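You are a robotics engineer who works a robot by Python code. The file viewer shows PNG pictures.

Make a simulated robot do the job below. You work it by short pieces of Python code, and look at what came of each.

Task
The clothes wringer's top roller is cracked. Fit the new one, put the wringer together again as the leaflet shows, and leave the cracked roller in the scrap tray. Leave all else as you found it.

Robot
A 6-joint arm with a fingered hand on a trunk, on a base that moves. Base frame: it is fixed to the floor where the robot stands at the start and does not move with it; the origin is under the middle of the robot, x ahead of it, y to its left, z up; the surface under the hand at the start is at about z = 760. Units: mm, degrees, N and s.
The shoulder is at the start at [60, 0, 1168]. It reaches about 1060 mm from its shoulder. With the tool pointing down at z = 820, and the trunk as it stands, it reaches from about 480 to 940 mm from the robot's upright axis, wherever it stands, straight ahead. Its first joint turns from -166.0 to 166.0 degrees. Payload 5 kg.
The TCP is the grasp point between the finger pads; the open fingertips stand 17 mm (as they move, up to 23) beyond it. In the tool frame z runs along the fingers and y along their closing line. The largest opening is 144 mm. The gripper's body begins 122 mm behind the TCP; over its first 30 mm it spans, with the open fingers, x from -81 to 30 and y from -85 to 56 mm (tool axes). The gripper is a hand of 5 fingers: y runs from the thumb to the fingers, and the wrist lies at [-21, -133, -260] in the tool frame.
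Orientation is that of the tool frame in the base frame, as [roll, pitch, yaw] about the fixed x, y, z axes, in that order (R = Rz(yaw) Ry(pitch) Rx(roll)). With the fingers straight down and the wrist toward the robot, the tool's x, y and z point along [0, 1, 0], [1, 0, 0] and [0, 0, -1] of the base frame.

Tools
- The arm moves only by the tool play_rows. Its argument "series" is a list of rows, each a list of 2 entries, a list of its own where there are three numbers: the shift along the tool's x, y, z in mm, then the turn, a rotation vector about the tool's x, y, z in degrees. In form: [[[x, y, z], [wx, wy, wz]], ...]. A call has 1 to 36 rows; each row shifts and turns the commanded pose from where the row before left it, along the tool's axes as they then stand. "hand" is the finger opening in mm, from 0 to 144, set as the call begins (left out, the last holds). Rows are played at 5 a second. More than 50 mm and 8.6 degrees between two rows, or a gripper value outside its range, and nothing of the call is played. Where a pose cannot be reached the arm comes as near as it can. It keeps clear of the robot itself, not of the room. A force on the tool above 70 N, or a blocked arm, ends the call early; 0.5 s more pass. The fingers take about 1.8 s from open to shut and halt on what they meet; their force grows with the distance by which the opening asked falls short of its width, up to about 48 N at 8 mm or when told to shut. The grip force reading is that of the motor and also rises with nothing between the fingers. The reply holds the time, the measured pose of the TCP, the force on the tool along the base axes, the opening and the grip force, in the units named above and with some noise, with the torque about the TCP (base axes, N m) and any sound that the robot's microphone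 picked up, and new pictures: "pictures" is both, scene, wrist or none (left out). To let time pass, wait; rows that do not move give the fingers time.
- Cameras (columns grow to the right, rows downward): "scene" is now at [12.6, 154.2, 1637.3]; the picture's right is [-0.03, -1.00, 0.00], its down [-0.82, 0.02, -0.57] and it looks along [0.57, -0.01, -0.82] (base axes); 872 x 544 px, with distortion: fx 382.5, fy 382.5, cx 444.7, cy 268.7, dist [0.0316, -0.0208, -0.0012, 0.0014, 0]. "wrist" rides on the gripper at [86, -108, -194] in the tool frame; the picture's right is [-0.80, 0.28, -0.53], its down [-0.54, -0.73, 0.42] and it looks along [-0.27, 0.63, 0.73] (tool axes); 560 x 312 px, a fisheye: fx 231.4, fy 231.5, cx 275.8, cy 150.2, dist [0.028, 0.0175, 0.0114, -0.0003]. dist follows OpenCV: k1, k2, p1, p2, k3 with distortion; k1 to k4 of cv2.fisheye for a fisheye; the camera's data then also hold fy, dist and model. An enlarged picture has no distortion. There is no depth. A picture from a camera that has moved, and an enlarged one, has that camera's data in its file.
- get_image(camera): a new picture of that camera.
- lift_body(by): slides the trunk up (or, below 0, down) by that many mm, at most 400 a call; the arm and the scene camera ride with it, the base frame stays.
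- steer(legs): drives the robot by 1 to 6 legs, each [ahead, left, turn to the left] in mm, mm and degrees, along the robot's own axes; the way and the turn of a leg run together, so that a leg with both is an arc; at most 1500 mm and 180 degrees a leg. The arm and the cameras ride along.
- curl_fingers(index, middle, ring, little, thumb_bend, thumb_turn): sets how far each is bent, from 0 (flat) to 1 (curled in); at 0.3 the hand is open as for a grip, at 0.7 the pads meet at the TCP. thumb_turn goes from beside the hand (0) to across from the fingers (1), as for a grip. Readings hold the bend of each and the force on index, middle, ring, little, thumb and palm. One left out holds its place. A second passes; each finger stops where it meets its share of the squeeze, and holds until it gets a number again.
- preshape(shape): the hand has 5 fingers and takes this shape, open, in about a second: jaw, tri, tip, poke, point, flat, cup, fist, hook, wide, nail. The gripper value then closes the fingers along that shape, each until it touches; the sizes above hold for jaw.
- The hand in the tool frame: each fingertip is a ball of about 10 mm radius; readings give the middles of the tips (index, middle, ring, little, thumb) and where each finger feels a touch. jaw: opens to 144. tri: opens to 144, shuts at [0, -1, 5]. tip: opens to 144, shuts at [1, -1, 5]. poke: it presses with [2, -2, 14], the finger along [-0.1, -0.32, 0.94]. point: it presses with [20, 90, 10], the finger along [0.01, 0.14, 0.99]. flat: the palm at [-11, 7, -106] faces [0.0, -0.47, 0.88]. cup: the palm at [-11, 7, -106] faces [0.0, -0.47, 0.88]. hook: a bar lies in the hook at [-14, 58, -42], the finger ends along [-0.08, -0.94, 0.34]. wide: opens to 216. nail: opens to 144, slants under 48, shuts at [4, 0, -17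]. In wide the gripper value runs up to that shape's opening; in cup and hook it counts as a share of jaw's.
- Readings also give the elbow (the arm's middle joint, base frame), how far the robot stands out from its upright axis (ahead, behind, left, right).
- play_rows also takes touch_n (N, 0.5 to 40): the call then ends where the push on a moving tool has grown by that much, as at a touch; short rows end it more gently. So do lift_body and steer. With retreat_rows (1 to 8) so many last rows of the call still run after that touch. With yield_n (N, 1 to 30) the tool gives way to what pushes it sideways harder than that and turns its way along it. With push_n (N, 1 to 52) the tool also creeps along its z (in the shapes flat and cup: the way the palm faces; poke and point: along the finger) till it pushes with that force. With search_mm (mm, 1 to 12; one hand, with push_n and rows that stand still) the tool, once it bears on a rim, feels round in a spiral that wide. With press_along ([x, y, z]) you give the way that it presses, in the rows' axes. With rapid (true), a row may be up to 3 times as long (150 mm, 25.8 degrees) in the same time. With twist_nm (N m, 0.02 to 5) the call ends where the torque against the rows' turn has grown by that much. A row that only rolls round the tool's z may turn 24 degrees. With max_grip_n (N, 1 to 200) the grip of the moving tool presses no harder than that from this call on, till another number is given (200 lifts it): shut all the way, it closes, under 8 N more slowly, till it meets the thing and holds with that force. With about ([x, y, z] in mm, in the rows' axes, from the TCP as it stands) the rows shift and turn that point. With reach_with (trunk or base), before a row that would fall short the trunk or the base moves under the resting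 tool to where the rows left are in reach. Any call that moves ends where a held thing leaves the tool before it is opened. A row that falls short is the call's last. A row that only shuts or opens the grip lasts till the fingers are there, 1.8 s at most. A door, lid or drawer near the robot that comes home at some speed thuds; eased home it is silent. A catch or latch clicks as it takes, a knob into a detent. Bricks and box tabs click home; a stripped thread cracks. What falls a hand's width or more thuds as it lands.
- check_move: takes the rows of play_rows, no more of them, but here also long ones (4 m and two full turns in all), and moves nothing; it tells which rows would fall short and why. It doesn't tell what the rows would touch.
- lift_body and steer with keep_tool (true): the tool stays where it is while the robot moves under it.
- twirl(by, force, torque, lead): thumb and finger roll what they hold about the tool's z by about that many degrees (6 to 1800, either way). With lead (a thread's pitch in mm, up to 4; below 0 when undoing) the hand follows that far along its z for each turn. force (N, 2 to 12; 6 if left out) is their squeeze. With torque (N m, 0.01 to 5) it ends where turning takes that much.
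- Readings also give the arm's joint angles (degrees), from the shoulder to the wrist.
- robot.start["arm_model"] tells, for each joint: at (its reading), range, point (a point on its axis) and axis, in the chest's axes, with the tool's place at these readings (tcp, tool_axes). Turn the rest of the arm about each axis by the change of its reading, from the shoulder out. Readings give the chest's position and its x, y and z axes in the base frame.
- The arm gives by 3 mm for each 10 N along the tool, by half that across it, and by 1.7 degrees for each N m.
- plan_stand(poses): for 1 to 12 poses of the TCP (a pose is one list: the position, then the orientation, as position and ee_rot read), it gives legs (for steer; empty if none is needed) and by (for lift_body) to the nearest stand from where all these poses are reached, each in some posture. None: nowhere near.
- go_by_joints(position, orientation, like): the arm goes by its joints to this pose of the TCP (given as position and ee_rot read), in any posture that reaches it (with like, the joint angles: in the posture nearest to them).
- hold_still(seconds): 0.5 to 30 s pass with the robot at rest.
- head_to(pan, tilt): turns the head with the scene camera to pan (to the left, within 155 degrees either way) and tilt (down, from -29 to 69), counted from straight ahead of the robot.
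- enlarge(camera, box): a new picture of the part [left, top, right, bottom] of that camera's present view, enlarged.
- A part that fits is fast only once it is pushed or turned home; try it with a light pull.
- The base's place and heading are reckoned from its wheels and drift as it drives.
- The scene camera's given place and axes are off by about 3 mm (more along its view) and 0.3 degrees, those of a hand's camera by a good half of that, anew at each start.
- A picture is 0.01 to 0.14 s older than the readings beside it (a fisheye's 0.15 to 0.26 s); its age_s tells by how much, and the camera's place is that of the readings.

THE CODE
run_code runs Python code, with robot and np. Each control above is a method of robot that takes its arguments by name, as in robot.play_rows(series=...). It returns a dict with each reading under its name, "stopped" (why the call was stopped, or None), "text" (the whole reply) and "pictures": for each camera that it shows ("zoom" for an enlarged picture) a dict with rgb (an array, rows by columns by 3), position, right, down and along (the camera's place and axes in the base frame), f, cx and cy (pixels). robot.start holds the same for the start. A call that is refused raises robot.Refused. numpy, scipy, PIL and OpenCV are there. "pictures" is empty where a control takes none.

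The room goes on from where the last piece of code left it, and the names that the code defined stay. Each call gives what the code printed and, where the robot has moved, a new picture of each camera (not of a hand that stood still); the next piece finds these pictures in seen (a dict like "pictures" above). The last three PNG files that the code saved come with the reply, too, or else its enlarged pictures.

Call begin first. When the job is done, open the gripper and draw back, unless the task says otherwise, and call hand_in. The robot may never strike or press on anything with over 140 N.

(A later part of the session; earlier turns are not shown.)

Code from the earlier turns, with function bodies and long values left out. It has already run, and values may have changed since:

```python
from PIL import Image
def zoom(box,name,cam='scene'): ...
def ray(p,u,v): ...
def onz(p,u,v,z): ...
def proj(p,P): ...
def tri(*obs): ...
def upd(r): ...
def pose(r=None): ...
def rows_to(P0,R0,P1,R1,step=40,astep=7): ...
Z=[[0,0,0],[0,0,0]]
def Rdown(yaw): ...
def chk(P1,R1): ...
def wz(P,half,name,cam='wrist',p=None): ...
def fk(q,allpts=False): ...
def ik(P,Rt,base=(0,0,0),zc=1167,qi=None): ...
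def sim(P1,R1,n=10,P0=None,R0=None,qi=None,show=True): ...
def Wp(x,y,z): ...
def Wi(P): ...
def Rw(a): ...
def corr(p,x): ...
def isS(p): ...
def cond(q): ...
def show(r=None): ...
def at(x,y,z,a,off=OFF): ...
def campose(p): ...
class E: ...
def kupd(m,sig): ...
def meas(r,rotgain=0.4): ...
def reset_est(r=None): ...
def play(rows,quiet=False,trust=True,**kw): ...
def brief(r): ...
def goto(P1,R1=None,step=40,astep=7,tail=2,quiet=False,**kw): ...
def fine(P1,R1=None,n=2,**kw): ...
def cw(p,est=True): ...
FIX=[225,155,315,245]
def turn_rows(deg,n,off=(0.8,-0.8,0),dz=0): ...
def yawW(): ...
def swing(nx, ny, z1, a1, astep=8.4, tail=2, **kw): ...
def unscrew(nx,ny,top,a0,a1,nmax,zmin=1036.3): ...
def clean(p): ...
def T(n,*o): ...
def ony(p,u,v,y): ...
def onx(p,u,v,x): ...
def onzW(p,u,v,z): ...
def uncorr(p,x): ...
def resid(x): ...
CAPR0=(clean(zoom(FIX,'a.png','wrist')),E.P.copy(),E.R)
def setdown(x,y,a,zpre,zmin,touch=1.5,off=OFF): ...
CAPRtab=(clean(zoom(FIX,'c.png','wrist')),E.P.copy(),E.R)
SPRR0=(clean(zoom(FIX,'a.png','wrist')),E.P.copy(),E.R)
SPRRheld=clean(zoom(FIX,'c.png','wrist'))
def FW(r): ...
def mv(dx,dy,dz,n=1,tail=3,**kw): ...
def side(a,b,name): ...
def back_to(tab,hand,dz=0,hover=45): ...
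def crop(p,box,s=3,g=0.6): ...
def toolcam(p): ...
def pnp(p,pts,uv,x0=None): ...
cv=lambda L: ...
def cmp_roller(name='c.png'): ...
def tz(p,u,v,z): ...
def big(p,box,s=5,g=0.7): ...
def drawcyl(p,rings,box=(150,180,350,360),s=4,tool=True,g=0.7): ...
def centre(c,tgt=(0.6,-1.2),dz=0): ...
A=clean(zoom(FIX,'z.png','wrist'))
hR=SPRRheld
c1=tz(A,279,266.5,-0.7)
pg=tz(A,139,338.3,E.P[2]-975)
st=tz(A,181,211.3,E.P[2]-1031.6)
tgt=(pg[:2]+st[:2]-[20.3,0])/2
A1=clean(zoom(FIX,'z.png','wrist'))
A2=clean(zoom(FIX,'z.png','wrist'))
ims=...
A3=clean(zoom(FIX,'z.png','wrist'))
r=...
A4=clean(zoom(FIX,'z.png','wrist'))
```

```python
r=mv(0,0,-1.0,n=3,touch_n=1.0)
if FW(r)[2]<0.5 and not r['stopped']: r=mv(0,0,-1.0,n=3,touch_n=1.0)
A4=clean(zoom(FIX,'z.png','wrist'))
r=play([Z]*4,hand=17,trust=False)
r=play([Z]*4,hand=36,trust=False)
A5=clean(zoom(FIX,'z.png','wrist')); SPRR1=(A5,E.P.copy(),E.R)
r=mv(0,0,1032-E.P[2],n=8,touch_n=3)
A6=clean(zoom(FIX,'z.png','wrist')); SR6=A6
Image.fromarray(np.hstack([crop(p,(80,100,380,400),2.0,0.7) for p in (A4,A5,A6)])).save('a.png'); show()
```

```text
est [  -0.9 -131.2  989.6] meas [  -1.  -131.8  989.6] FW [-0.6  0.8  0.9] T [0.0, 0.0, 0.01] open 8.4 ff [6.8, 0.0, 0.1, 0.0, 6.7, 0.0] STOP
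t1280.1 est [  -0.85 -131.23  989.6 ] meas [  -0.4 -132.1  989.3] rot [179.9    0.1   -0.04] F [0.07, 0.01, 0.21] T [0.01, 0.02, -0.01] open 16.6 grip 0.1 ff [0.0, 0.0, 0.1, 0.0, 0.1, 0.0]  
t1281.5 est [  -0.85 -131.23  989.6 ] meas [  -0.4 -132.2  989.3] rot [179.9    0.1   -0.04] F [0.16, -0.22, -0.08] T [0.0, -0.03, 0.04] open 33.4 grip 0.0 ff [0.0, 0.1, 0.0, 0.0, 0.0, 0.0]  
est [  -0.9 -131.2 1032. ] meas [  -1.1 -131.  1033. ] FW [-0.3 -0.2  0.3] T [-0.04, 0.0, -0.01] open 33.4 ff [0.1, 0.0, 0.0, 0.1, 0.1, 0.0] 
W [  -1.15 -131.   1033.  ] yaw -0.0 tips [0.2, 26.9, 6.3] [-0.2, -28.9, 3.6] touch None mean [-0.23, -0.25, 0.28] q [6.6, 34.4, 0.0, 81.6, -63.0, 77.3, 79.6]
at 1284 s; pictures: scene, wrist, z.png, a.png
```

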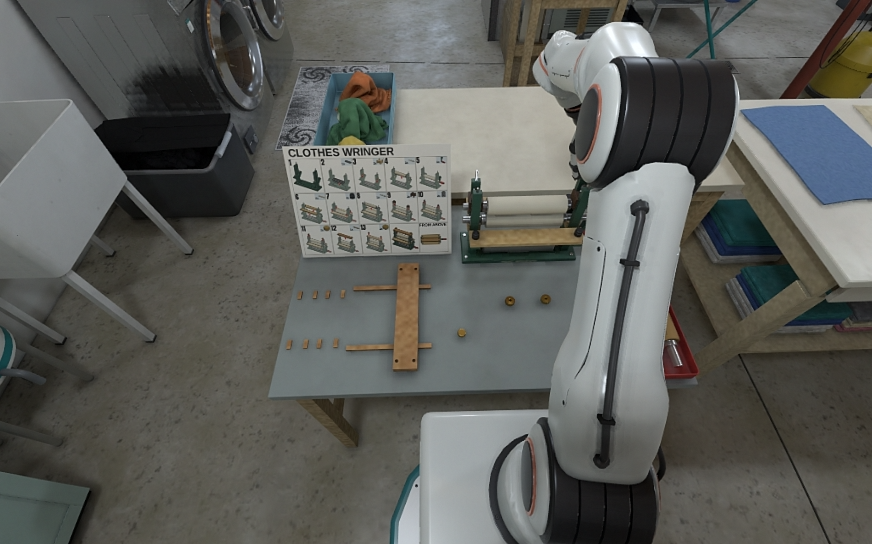

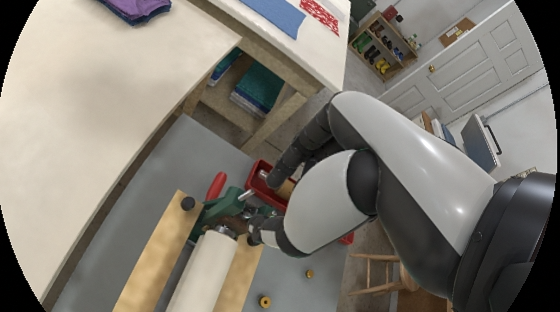

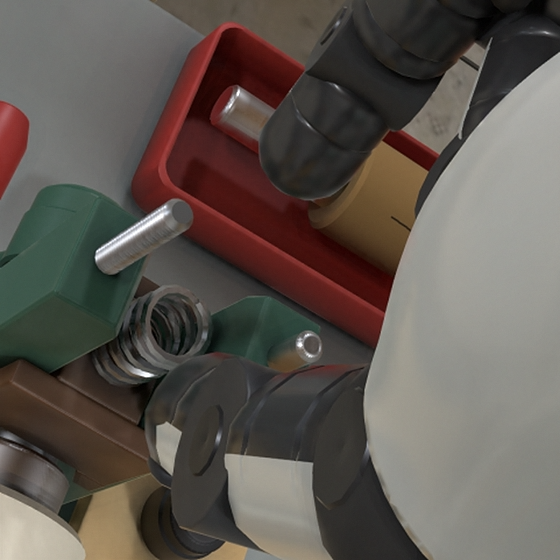

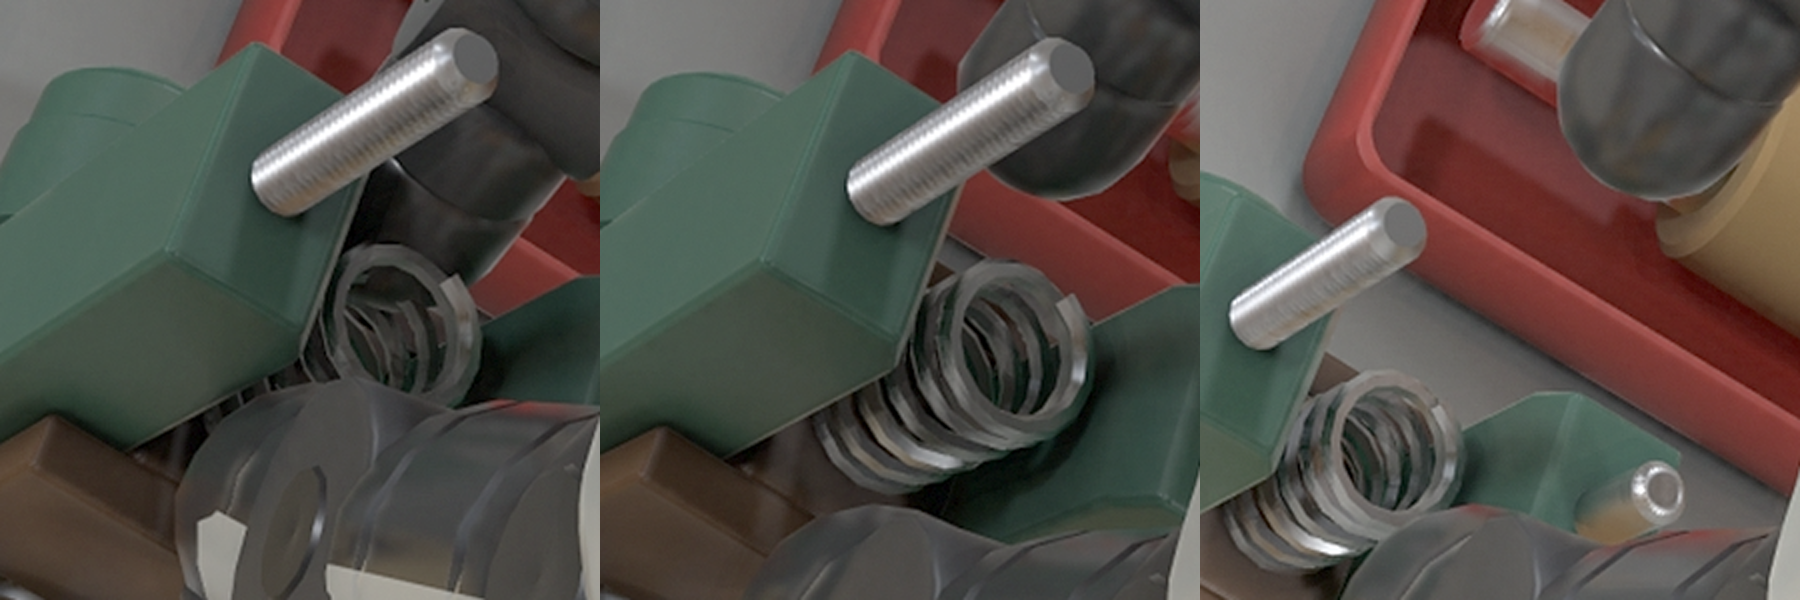

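```python
print('spring top',onzW(A5,288.5,272,990.3),onzW(A6,179,320,990.3),'stud',onzW(A5,316,133,1031.6),onzW(A6,182,213,1031.6))
r=goto(*at(0,-129.6,1075,0),hand=38)
r=goto(*at(-270,-150,1060,0))
r=back_to(CAPRtab,38); show()
A=clean(zoom(FIX,'z.png','wrist')); side(CAPRtab[0],A,'a.png'); side(CAPR0[0],A,'b.png')
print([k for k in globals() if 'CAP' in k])
```

```text
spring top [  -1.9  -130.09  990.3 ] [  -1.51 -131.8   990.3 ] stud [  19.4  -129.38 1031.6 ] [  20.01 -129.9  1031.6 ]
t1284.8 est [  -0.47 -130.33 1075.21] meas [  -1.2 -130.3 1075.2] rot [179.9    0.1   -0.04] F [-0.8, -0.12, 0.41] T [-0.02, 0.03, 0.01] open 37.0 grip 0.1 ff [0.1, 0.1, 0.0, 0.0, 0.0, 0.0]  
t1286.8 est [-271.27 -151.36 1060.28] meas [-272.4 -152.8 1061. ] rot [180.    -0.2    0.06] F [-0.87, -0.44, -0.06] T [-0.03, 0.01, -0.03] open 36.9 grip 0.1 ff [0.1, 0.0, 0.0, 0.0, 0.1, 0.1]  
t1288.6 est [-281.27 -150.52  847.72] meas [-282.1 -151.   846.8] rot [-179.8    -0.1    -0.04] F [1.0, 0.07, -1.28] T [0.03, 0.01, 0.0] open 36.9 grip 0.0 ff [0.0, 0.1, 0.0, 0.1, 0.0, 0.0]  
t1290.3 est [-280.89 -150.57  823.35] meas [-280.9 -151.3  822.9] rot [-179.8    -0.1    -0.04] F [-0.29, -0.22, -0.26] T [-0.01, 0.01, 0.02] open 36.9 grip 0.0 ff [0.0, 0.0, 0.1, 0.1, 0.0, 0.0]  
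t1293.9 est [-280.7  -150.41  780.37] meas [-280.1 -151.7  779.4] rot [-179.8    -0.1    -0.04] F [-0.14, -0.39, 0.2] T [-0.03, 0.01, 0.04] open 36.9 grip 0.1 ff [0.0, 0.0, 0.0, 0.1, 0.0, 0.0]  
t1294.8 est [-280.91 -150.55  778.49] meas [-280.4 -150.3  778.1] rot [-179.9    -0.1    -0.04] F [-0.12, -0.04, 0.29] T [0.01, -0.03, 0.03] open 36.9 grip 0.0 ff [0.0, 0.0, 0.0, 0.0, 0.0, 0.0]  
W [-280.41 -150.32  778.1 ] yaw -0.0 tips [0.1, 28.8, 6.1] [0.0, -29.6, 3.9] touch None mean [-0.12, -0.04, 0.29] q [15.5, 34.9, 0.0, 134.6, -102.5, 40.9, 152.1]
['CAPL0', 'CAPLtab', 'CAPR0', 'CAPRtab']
at 1295 s; pictures: scene, wrist, z.png, a.png, b.png
```

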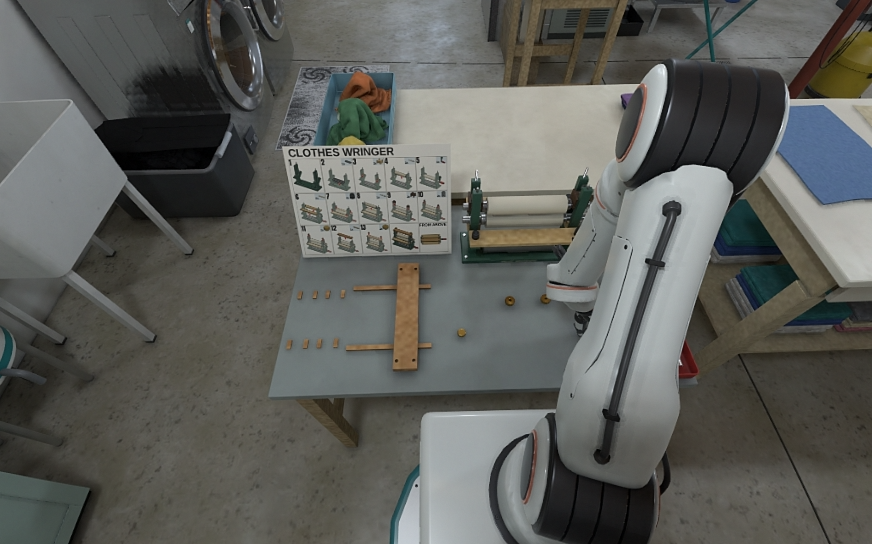

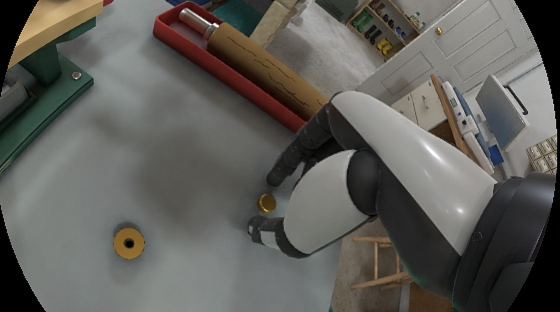

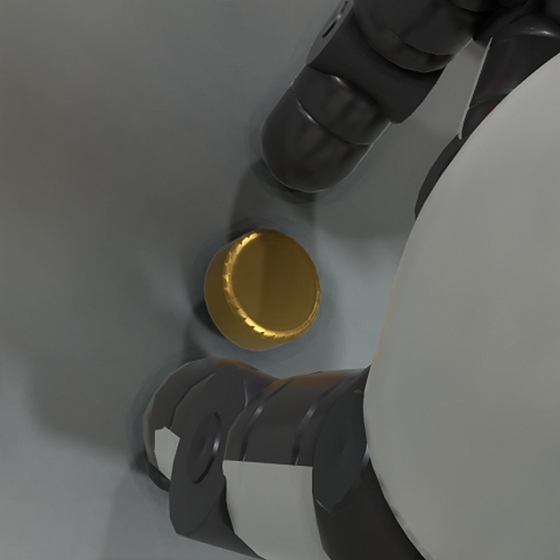

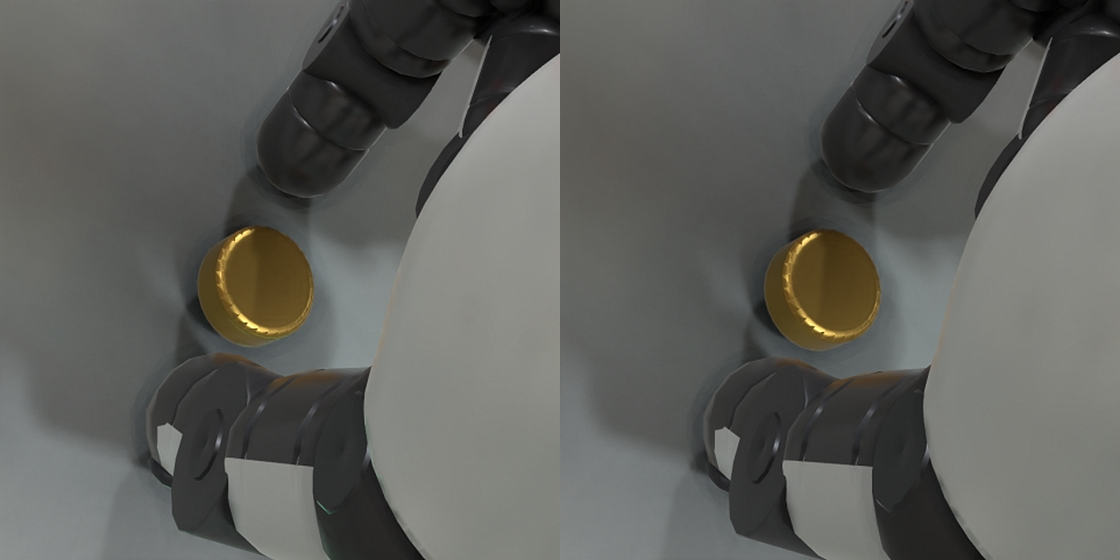

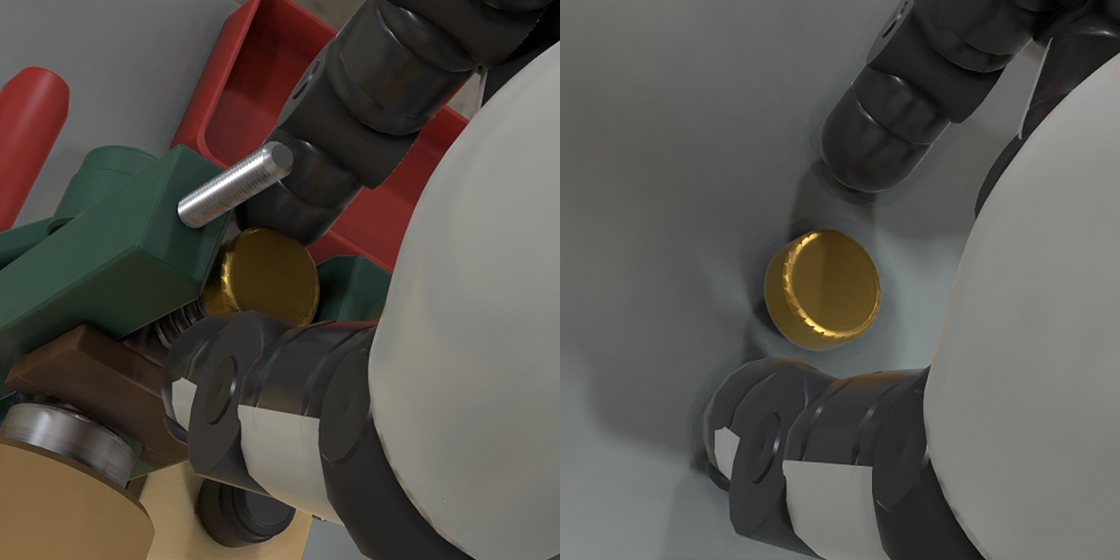

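```python
c=tz(A,273,282,3.0); print(c)
r=centre(c,(0.4,-1.3))
A0=clean(zoom(FIX,'z.png','wrist'))
r=play([Z]*4,hand=0,max_grip_n=5,trust=False); show()
r=mv(0,0,30,n=6)
A=clean(zoom(FIX,'z.png','wrist')); side(A0,A,'a.png'); show()
```

```text
[-0.48 -2.36  3.  ]
shift [-0.88  1.06  0.  ]
est [-281.8 -149.5  778.5] meas [-281.6 -151.8  777.4] FW [ 0.9 -0.6  1.5] T [-0.08, -0.04, -0.05] open 36.9 ff [1.6, 0.0, 0.0, 0.0, 0.1, 0.0] 
t1298.1 est [-281.78 -149.49  778.49] meas [-280.8 -150.7  777.7] rot [-179.9    -0.1    -0.04] F [0.3, -0.74, 3.05] T [-0.04, -0.02, 0.0] open 11.5 grip 5.0 ff [8.4, 0.0, 0.1, 0.1, 6.0, 0.0]  
W [-280.76 -150.74  777.7 ] yaw -0.0 tips [1.0, 17.6, 6.5] [0.0, -18.0, 4.7] touch [[2.1, 13.1, 9.7], None, None, None, [-0.5, -10.6, 5.9]] mean [0.3, -0.74, 3.05] q [15.3, 34.8, 0.0, 134.8, -102.5, 41.0, 152.4]
est [-281.8 -149.5  808.5] meas [-280.7 -149.6  808.8] FW [ 0.2 -0.4 -0.2] T [-0.01, 0.01, -0.01] open 11.2 ff [4.4, 0.0, 0.0, 0.0, 4.4, 0.0] 
W [-280.71 -149.6   808.8 ] yaw -0.0 tips [1.0, 18.7, 7.1] [-0.1, -17.5, 4.1] touch [[0.1, 11.2, 6.8], None, None, None, [0.0, -8.6, 4.9]] mean [0.28, -0.36, -0.23] q [15.4, 29.3, 0.0, 136.4, -97.0, 41.0, 145.5]
at 1300 s; pictures: scene, wrist, z.png, a.png
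```

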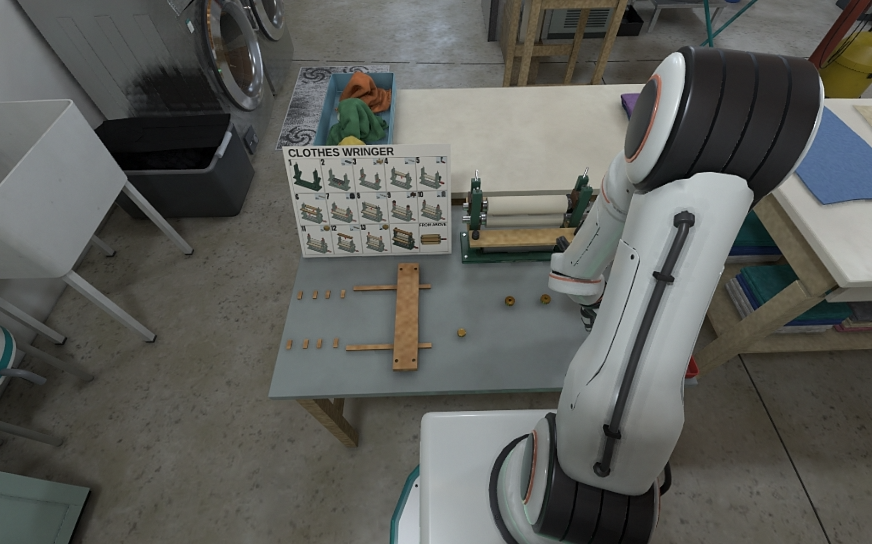

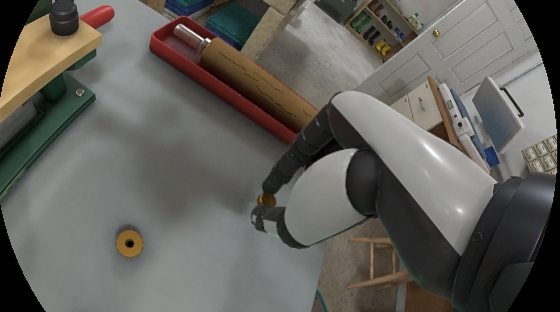

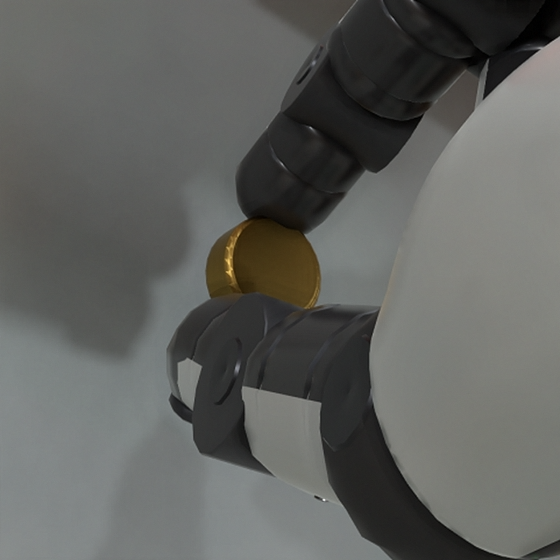

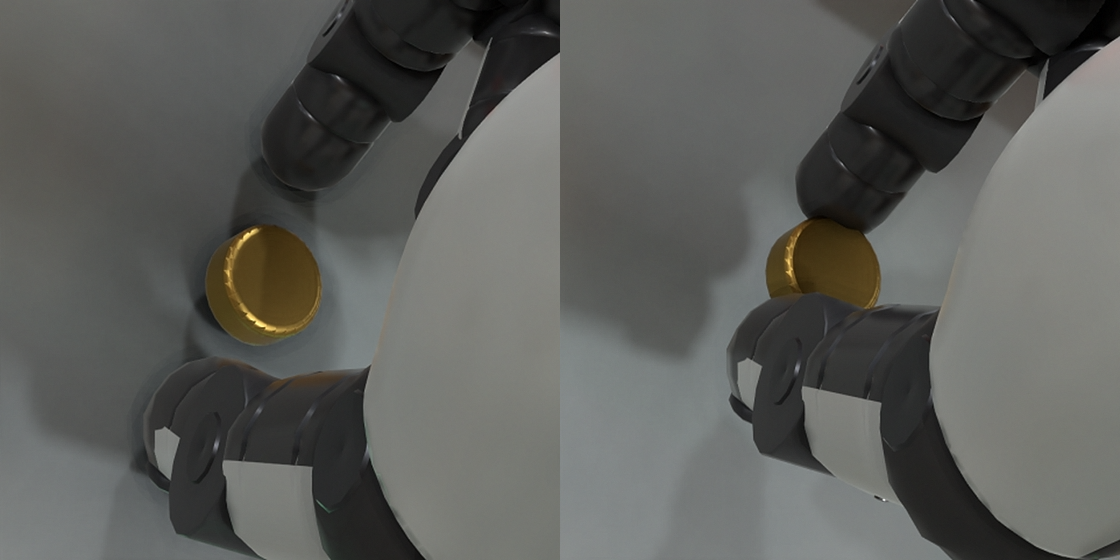

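```python
r=goto(*at(-260,-145,1085,0))
r=goto(*at(-0.5,-130.3,1085,0))
r=fine(*at(-0.5,-130.3,1030,0),n=2)
A=clean(zoom(FIX,'z.png','wrist')); show()
c1=tz(A,272,270,2.6); print(c1)
ims=[drawcyl(p,[(c,9.6,(255,0,0)),(c+[0,0,9],9.6,(0,255,0)),(c+[0,0,15],5,(0,255,255))],box=(80,180,340,400),s=3) for p,c in ((A0,tz(A0,274,278,2.6)),(A,c1))]
Image.fromarray(np.hstack(ims)).save('b.png')
```

```text
t1302.8 est [-260.49 -145.59 1084.86] meas [-260.2 -146.1 1084.1] rot [-179.8    -0.1    -0.04] F [0.05, 0.04, 0.32] T [-0.01, 0.04, 0.01] open 12.5 grip 5.0 ff [6.2, 0.0, 0.0, 0.0, 6.2, 0.1]  
t1305.8 est [  -0.79 -130.45 1085.47] meas [  -0.6 -130.5 1086.2] rot [-179.9    -0.1    -0.04] F [0.6, -0.02, -0.25] T [-0.01, -0.03, -0.03] open 12.5 grip 5.4 ff [6.1, 0.0, 0.0, 0.0, 6.2, 0.0]  
t1307.8 est [  -0.93 -131.25 1029.79] meas [  -0.4 -131.1 1029.3] rot [-179.9    -0.1    -0.04] F [-0.1, -0.32, 0.14] T [-0.01, -0.01, -0.02] open 12.5 grip 5.6 ff [6.0, 0.0, 0.0, 0.1, 6.1, 0.0]  
W [  -0.45 -131.12 1029.3 ] yaw -0.0 tips [1.4, 15.6, 6.4] [-0.7, -19.1, 4.0] touch [[-0.3, 10.2, 5.7], None, None, None, [0.3, -9.3, 4.6]] mean [-0.1, -0.32, 0.14] q [6.7, 34.6, 0.0, 81.7, -62.6, 76.6, 79.8]
[ 0.63 -0.66  2.6 ]
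at 1308 s; pictures: scene, wrist, z.png, b.png
```

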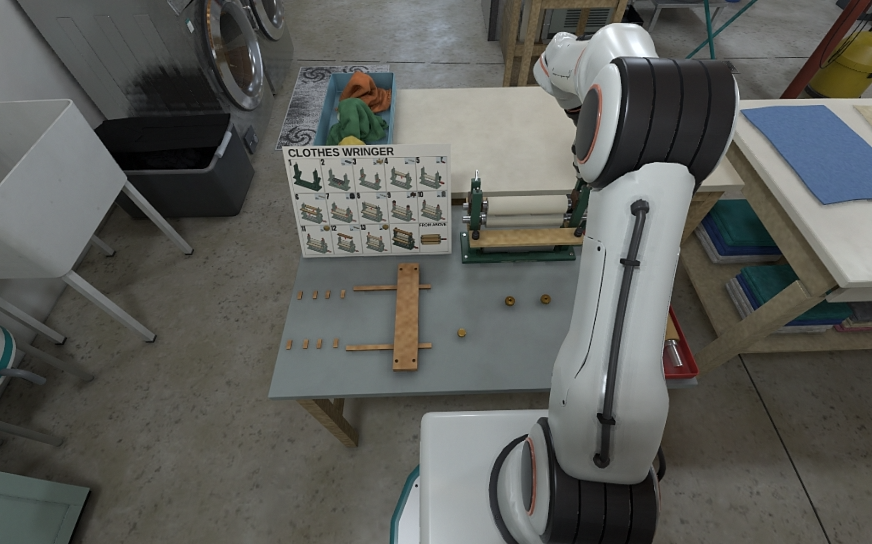

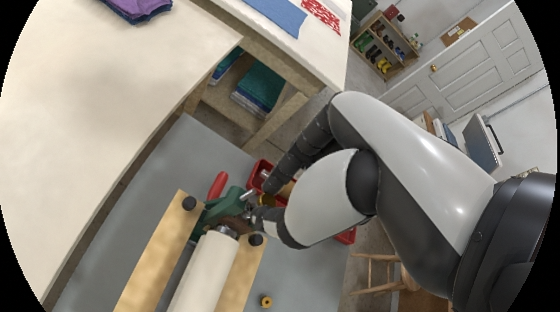

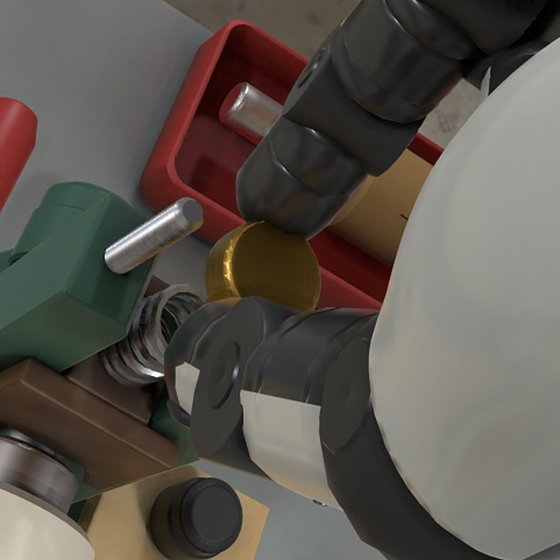

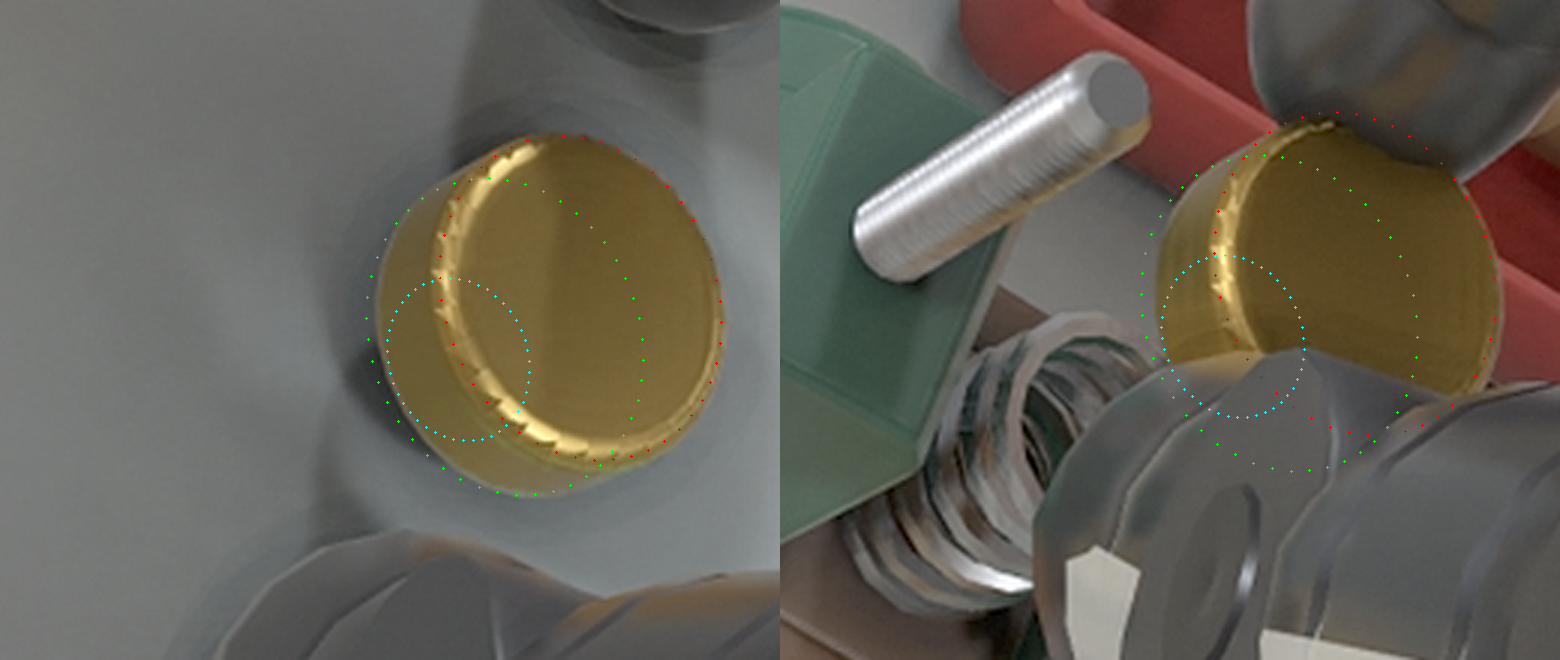

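```python
c1=tz(A,273.5,272,2.6); st=tz(A,192.7,210.7,E.P[2]-1031.6); sp=tz(A,189.5,319,E.P[2]-990.3); print(c1,st,sp)
print('SR6',tz(SR6,179,320,1032-990.3)-tz(SR6,182,213,0.4),'SPRR1',tz(SPRR1[0],288.5,272,-0.7)-tz(SPRR1[0],316,133,-42))
print('orig cap', tz(CAPR0[0],272,281,1.6), tz(CAPR0[0],281,157,-29.6))
im=drawcyl(A,[(sp,7.8,(255,0,0)),(sp,5.8,(0,255,0))],box=(80,230,280,400),s=5); Image.fromarray(im).save('b.png')
```

```text
[ 0.24 -0.84  2.6 ] [19.97 -1.12 -1.81] [-1.81  0.8  39.49]
SR6 [-21.48   1.87  41.3 ] SPRR1 [-21.26   0.67  41.3 ]
orig cap [ 0.37 -3.04  1.6 ] [ 19.21  -0.57 -29.6 ]
at 1308 s; pictures: b.png
```

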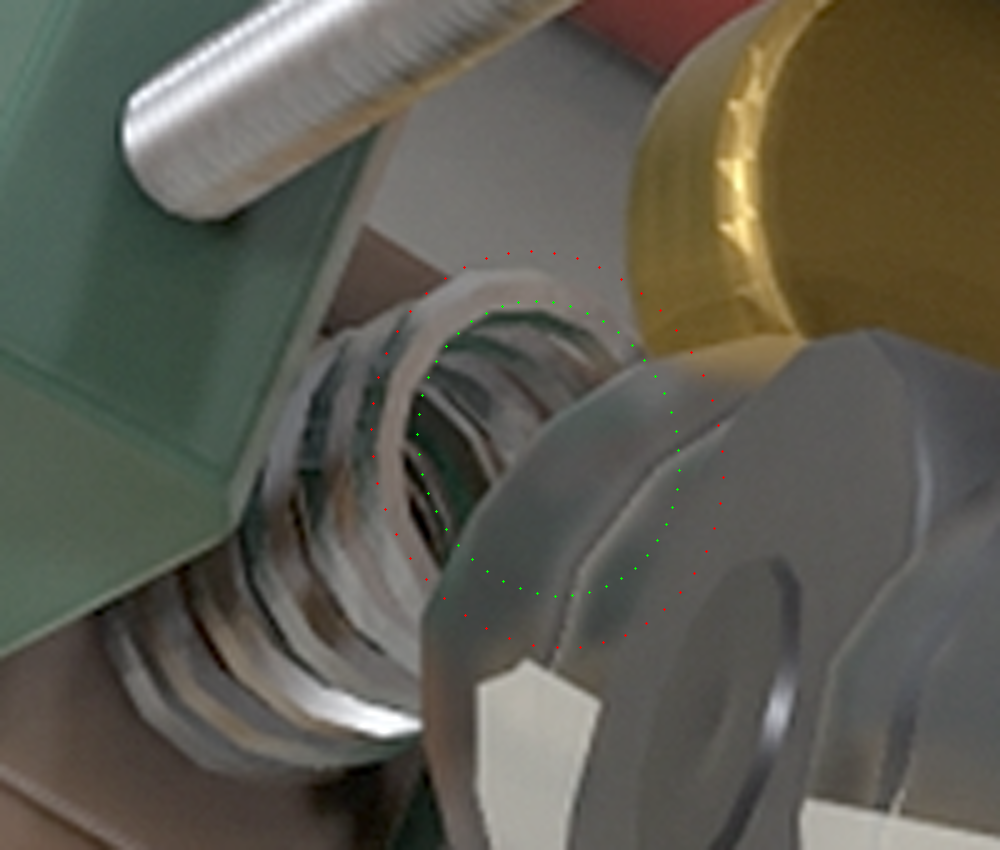

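```python
r=centre(np.array([-0.8,-0.4]),c1[:2])
r=mv(0,0,1013-E.P[2],n=6,touch_n=1.5)
A1=clean(zoom(FIX,'z.png','wrist'))
r=mv(0,0,1006-E.P[2],n=9,touch_n=1.0)
A2=clean(zoom(FIX,'z.png','wrist'))
if not r['stopped']: r=mv(0,0,1002.5-E.P[2],n=6,touch_n=1.0)
A3=clean(zoom(FIX,'z.png','wrist'))
Image.fromarray(np.vstack([np.hstack([crop(p,(110,120,370,380),3,0.7) for p in ps]) for ps in ((A1,A2),(A3,CAPR0[0]))])).save('a.png'); show()
```

```text
shift [-1.04 -0.44  0.  ]
est [  -2.  -131.7 1029.8] meas [  -1.9 -132.5 1028.2] FW [ 0.1  0.1 -0.3] T [0.02, 0.02, 0.0] open 12.5 ff [6.1, 0.0, 0.0, 0.0, 6.1, 0.0] 
est [  -2.  -131.7 1013. ] meas [  -1.3 -132.5 1012.2] FW [ 0.1 -0.3 -0. ] T [-0.02, -0.02, 0.01] open 12.5 ff [6.0, 0.0, 0.1, 0.0, 6.0, 0.0] 
est [  -2.  -131.7 1009.3] meas [  -1.3 -133.6 1009.3] FW [ 1.  -0.4 -0.2] T [-0.01, 0.0, -0.01] open 12.5 ff [6.1, 0.0, 0.0, 0.0, 6.0, 0.1] STOP
W [  -1.34 -133.56 1009.3 ] yaw -0.0 tips [1.4, 15.6, 6.4] [1.1, -18.8, 3.5] touch [[-0.2, 9.9, 6.2], None, None, None, [-0.5, -10.8, 4.3]] mean None q [6.8, 35.8, 0.0, 82.7, -62.6, 74.5, 82.1]
at 1313 s; pictures: scene, wrist, z.png, a.png
```

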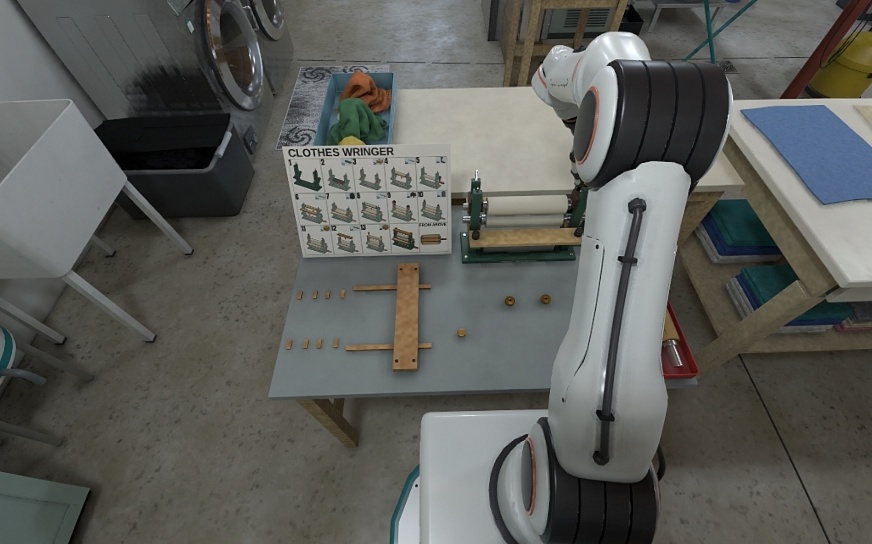

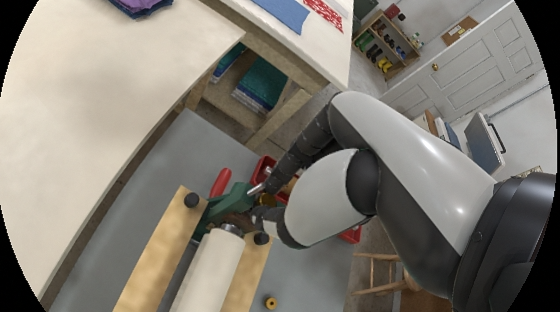

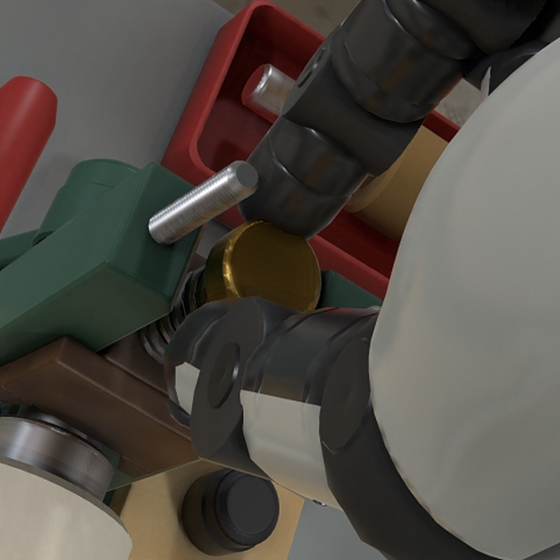

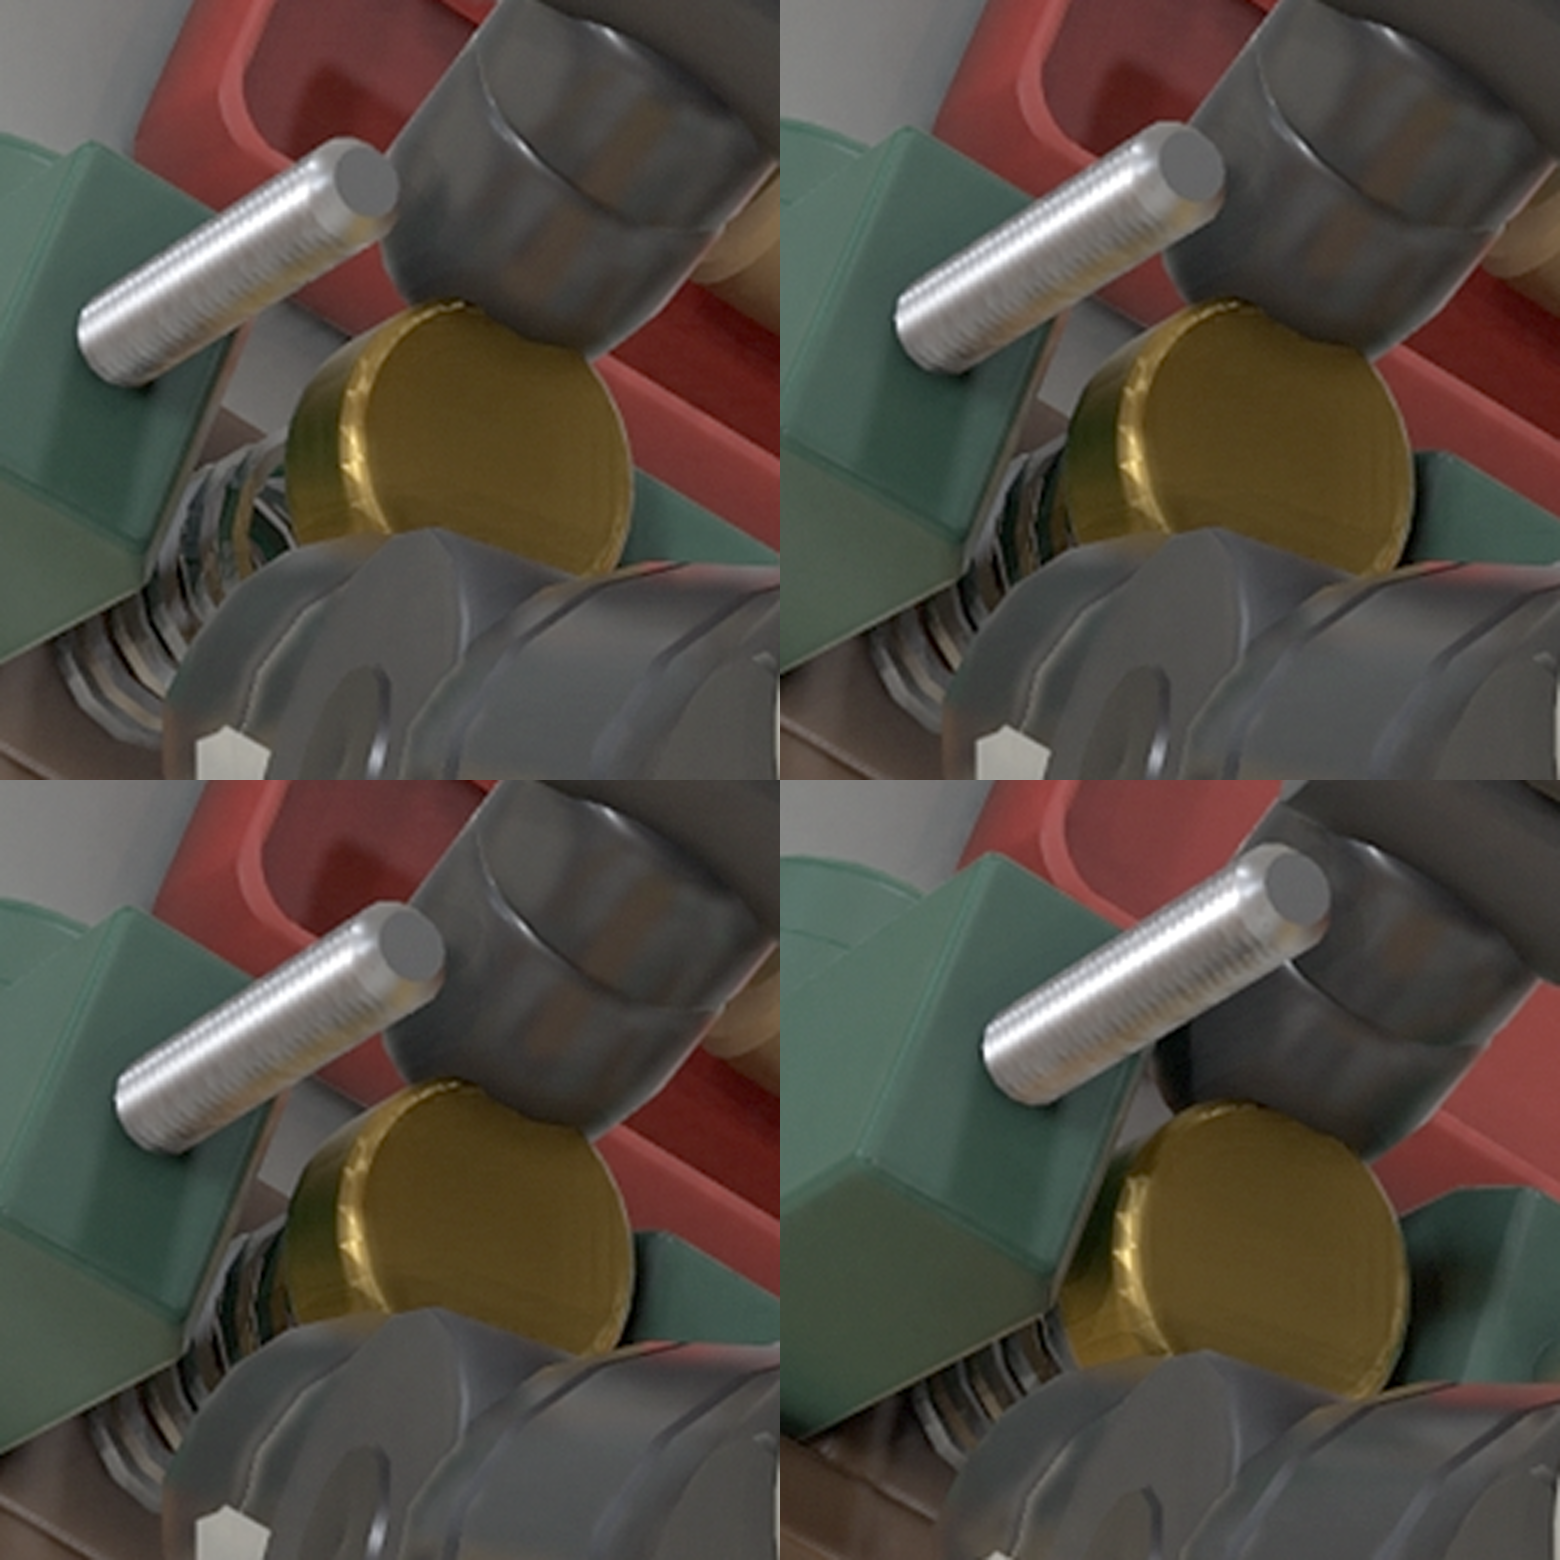

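```python
r=mv(0,0,0,tail=5)
r=mv(0.7,0.3,0)
r=mv(0,0,1006-E.P[2],n=5,touch_n=1.5)
A2=clean(zoom(FIX,'z.png','wrist'))
if not r['stopped']: r=mv(0,0,1002.5-E.P[2],n=6,touch_n=1.5)
r=mv(0,0,0,tail=4)
A3=clean(zoom(FIX,'z.png','wrist'))
Image.fromarray(np.hstack([crop(p,(110,120,370,380),2.3,0.7) for p in (A2,A3,CAPR0[0])])).save('a.png'); show()
```

```text
est [  -2.  -131.7 1009.3] meas [  -1.3 -133.6 1009.3] FW [ 0.5  0.2 -0.1] T [-0.01, 0.01, 0.01] open 12.5 ff [6.1, 0.0, 0.1, 0.1, 6.1, 0.0] 
est [  -1.3 -131.4 1009.3] meas [  -1.3 -133.6 1009.3] FW [ 0.3 -0.1  0.6] T [-0.02, -0.03, 0.04] open 12.5 ff [6.1, 0.0, 0.1, 0.1, 6.2, 0.0] 
est [  -1.3 -131.4 1006. ] meas [  -1.5 -132.8 1005.7] FW [ 0.2  0.1 -0.5] T [0.01, 0.03, 0.01] open 12.5 ff [6.0, 0.0, 0.0, 0.0, 6.1, 0.0] 
est [  -1.3 -131.4 1003.4] meas [  -1.1 -131.1 1003.4] FW [ 0.7 -0.5  0.5] T [-0.04, -0.02, 0.05] open 12.5 ff [6.3, 0.0, 0.1, 0.1, 6.1, 0.0] STOP
est [  -1.3 -131.4 1003.4] meas [  -1.  -131.2 1003.4] FW [ 0.5 -0.1  0.6] T [-0.04, 0.0, 0.01] open 12.5 ff [6.2, 0.1, 0.1, 0.1, 6.2, 0.0] 
W [  -0.99 -131.15 1003.4 ] yaw -0.0 tips [1.4, 15.6, 6.4] [1.1, -19.2, 3.9] touch [[0.3, 9.2, 6.8], None, None, None, [0.5, -9.9, 5.9]] mean [0.46, 0.07, 0.56] q [6.7, 36.2, 0.0, 82.9, -62.6, 74.0, 82.8]
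at 1320 s; pictures: scene, wrist, z.png, a.png
```

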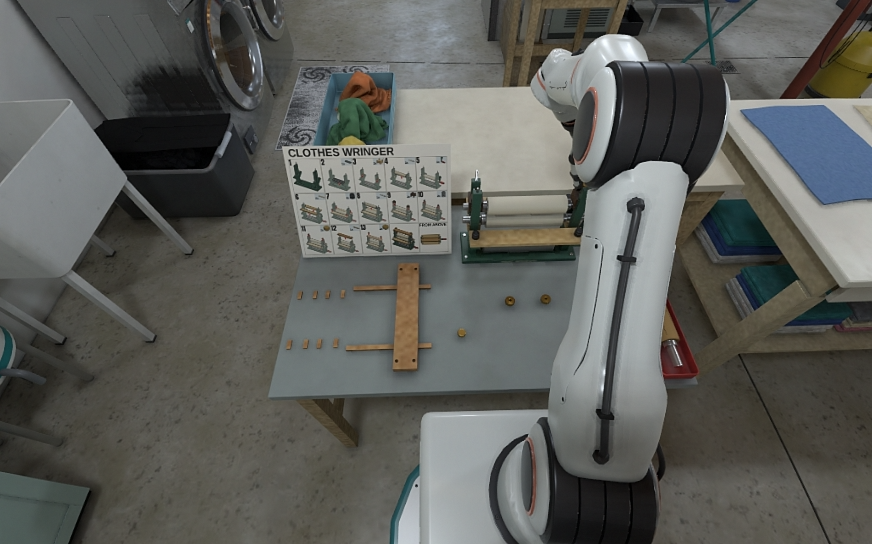

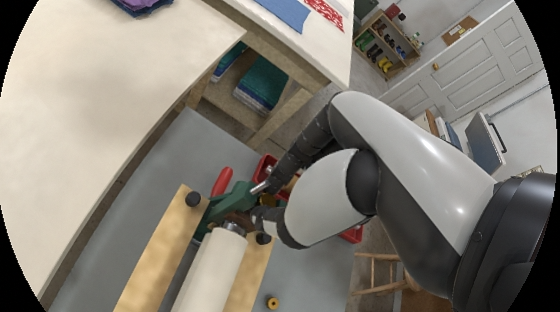

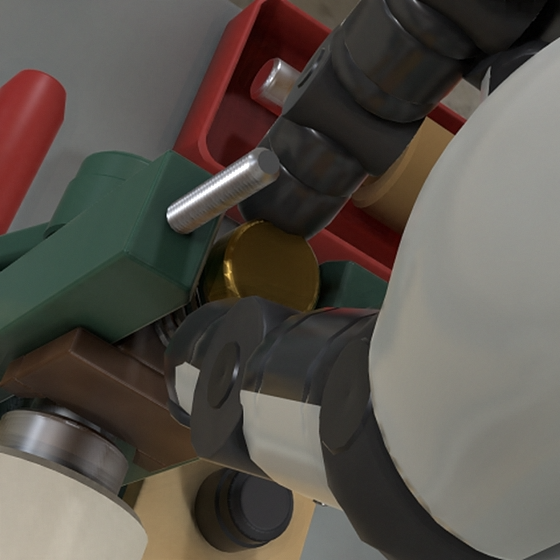

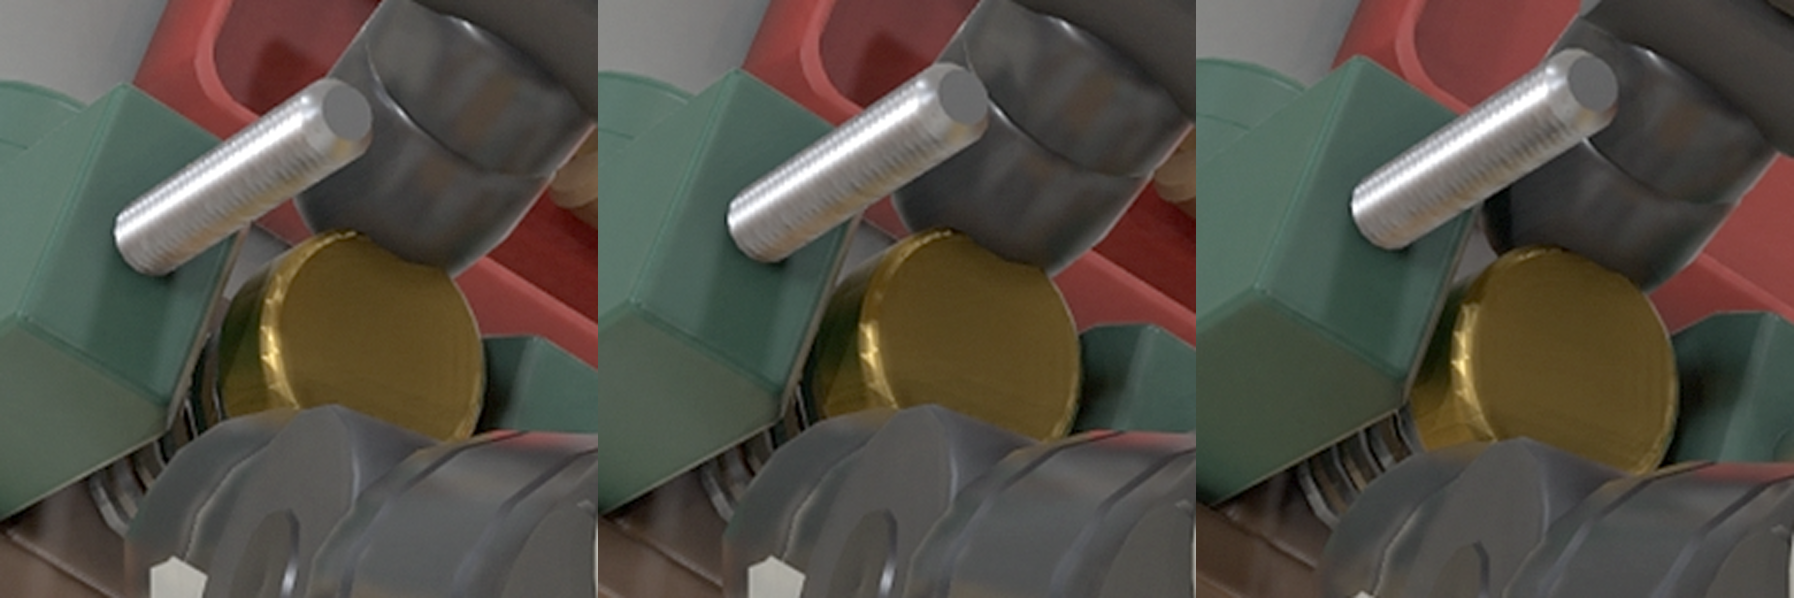

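```python
r=mv(0.3,0.3,-0.8,n=2,touch_n=2)
r=play([Z]*4,hand=20,trust=False)
r=play([Z]*4,hand=36,trust=False)
A5=clean(zoom(FIX,'z.png','wrist')); CAPR1=(A5,E.P.copy(),E.R)
r=mv(0,0,1032-E.P[2],n=8,touch_n=3)
A6=clean(zoom(FIX,'z.png','wrist')); CR6=A6
Image.fromarray(np.hstack([crop(p,(80,100,380,400),2.0,0.7) for p in (CAPR0[0],A5,A6)])).save('a.png'); show()
```

```text
est [  -1.  -131.1 1002.6] meas [  -1.  -131.1 1003.1] FW [-0.  -0.2  1.5] T [-0.03, -0.05, 0.01] open 12.5 ff [6.3, 0.1, 0.1, 0.1, 6.2, 0.0] 
t1323.1 est [  -0.97 -131.1  1002.6 ] meas [  -0.8 -131.8 1001.9] rot [-179.9    -0.1    -0.04] F [0.29, -0.11, 0.45] T [0.0, 0.0, -0.03] open 19.7 grip 0.0 ff [0.0, 0.0, 0.0, 0.0, 0.0, 0.0]  
t1324.5 est [  -0.97 -131.1  1002.6 ] meas [  -0.8 -131.8 1001.9] rot [-179.9    -0.1    -0.04] F [-0.07, 0.11, -0.05] T [-0.01, -0.04, -0.04] open 33.8 grip 0.0 ff [0.1, 0.0, 0.0, 0.0, 0.0, 0.0]  
est [  -1.  -131.1 1032. ] meas [   0.2 -131.7 1032.4] FW [ 0.  -0.1  0. ] T [-0.01, -0.01, -0.02] open 33.8 ff [0.1, 0.0, 0.1, 0.0, 0.0, 0.0] 
W [   0.19 -131.74 1032.4 ] yaw -0.0 tips [0.1, 27.0, 5.3] [-0.1, -29.0, 5.3] touch None mean [0.04, -0.09, 0.0] q [6.7, 34.4, 0.0, 81.5, -62.6, 77.0, 79.4]
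at 1327 s; pictures: scene, wrist, z.png, a.png
```

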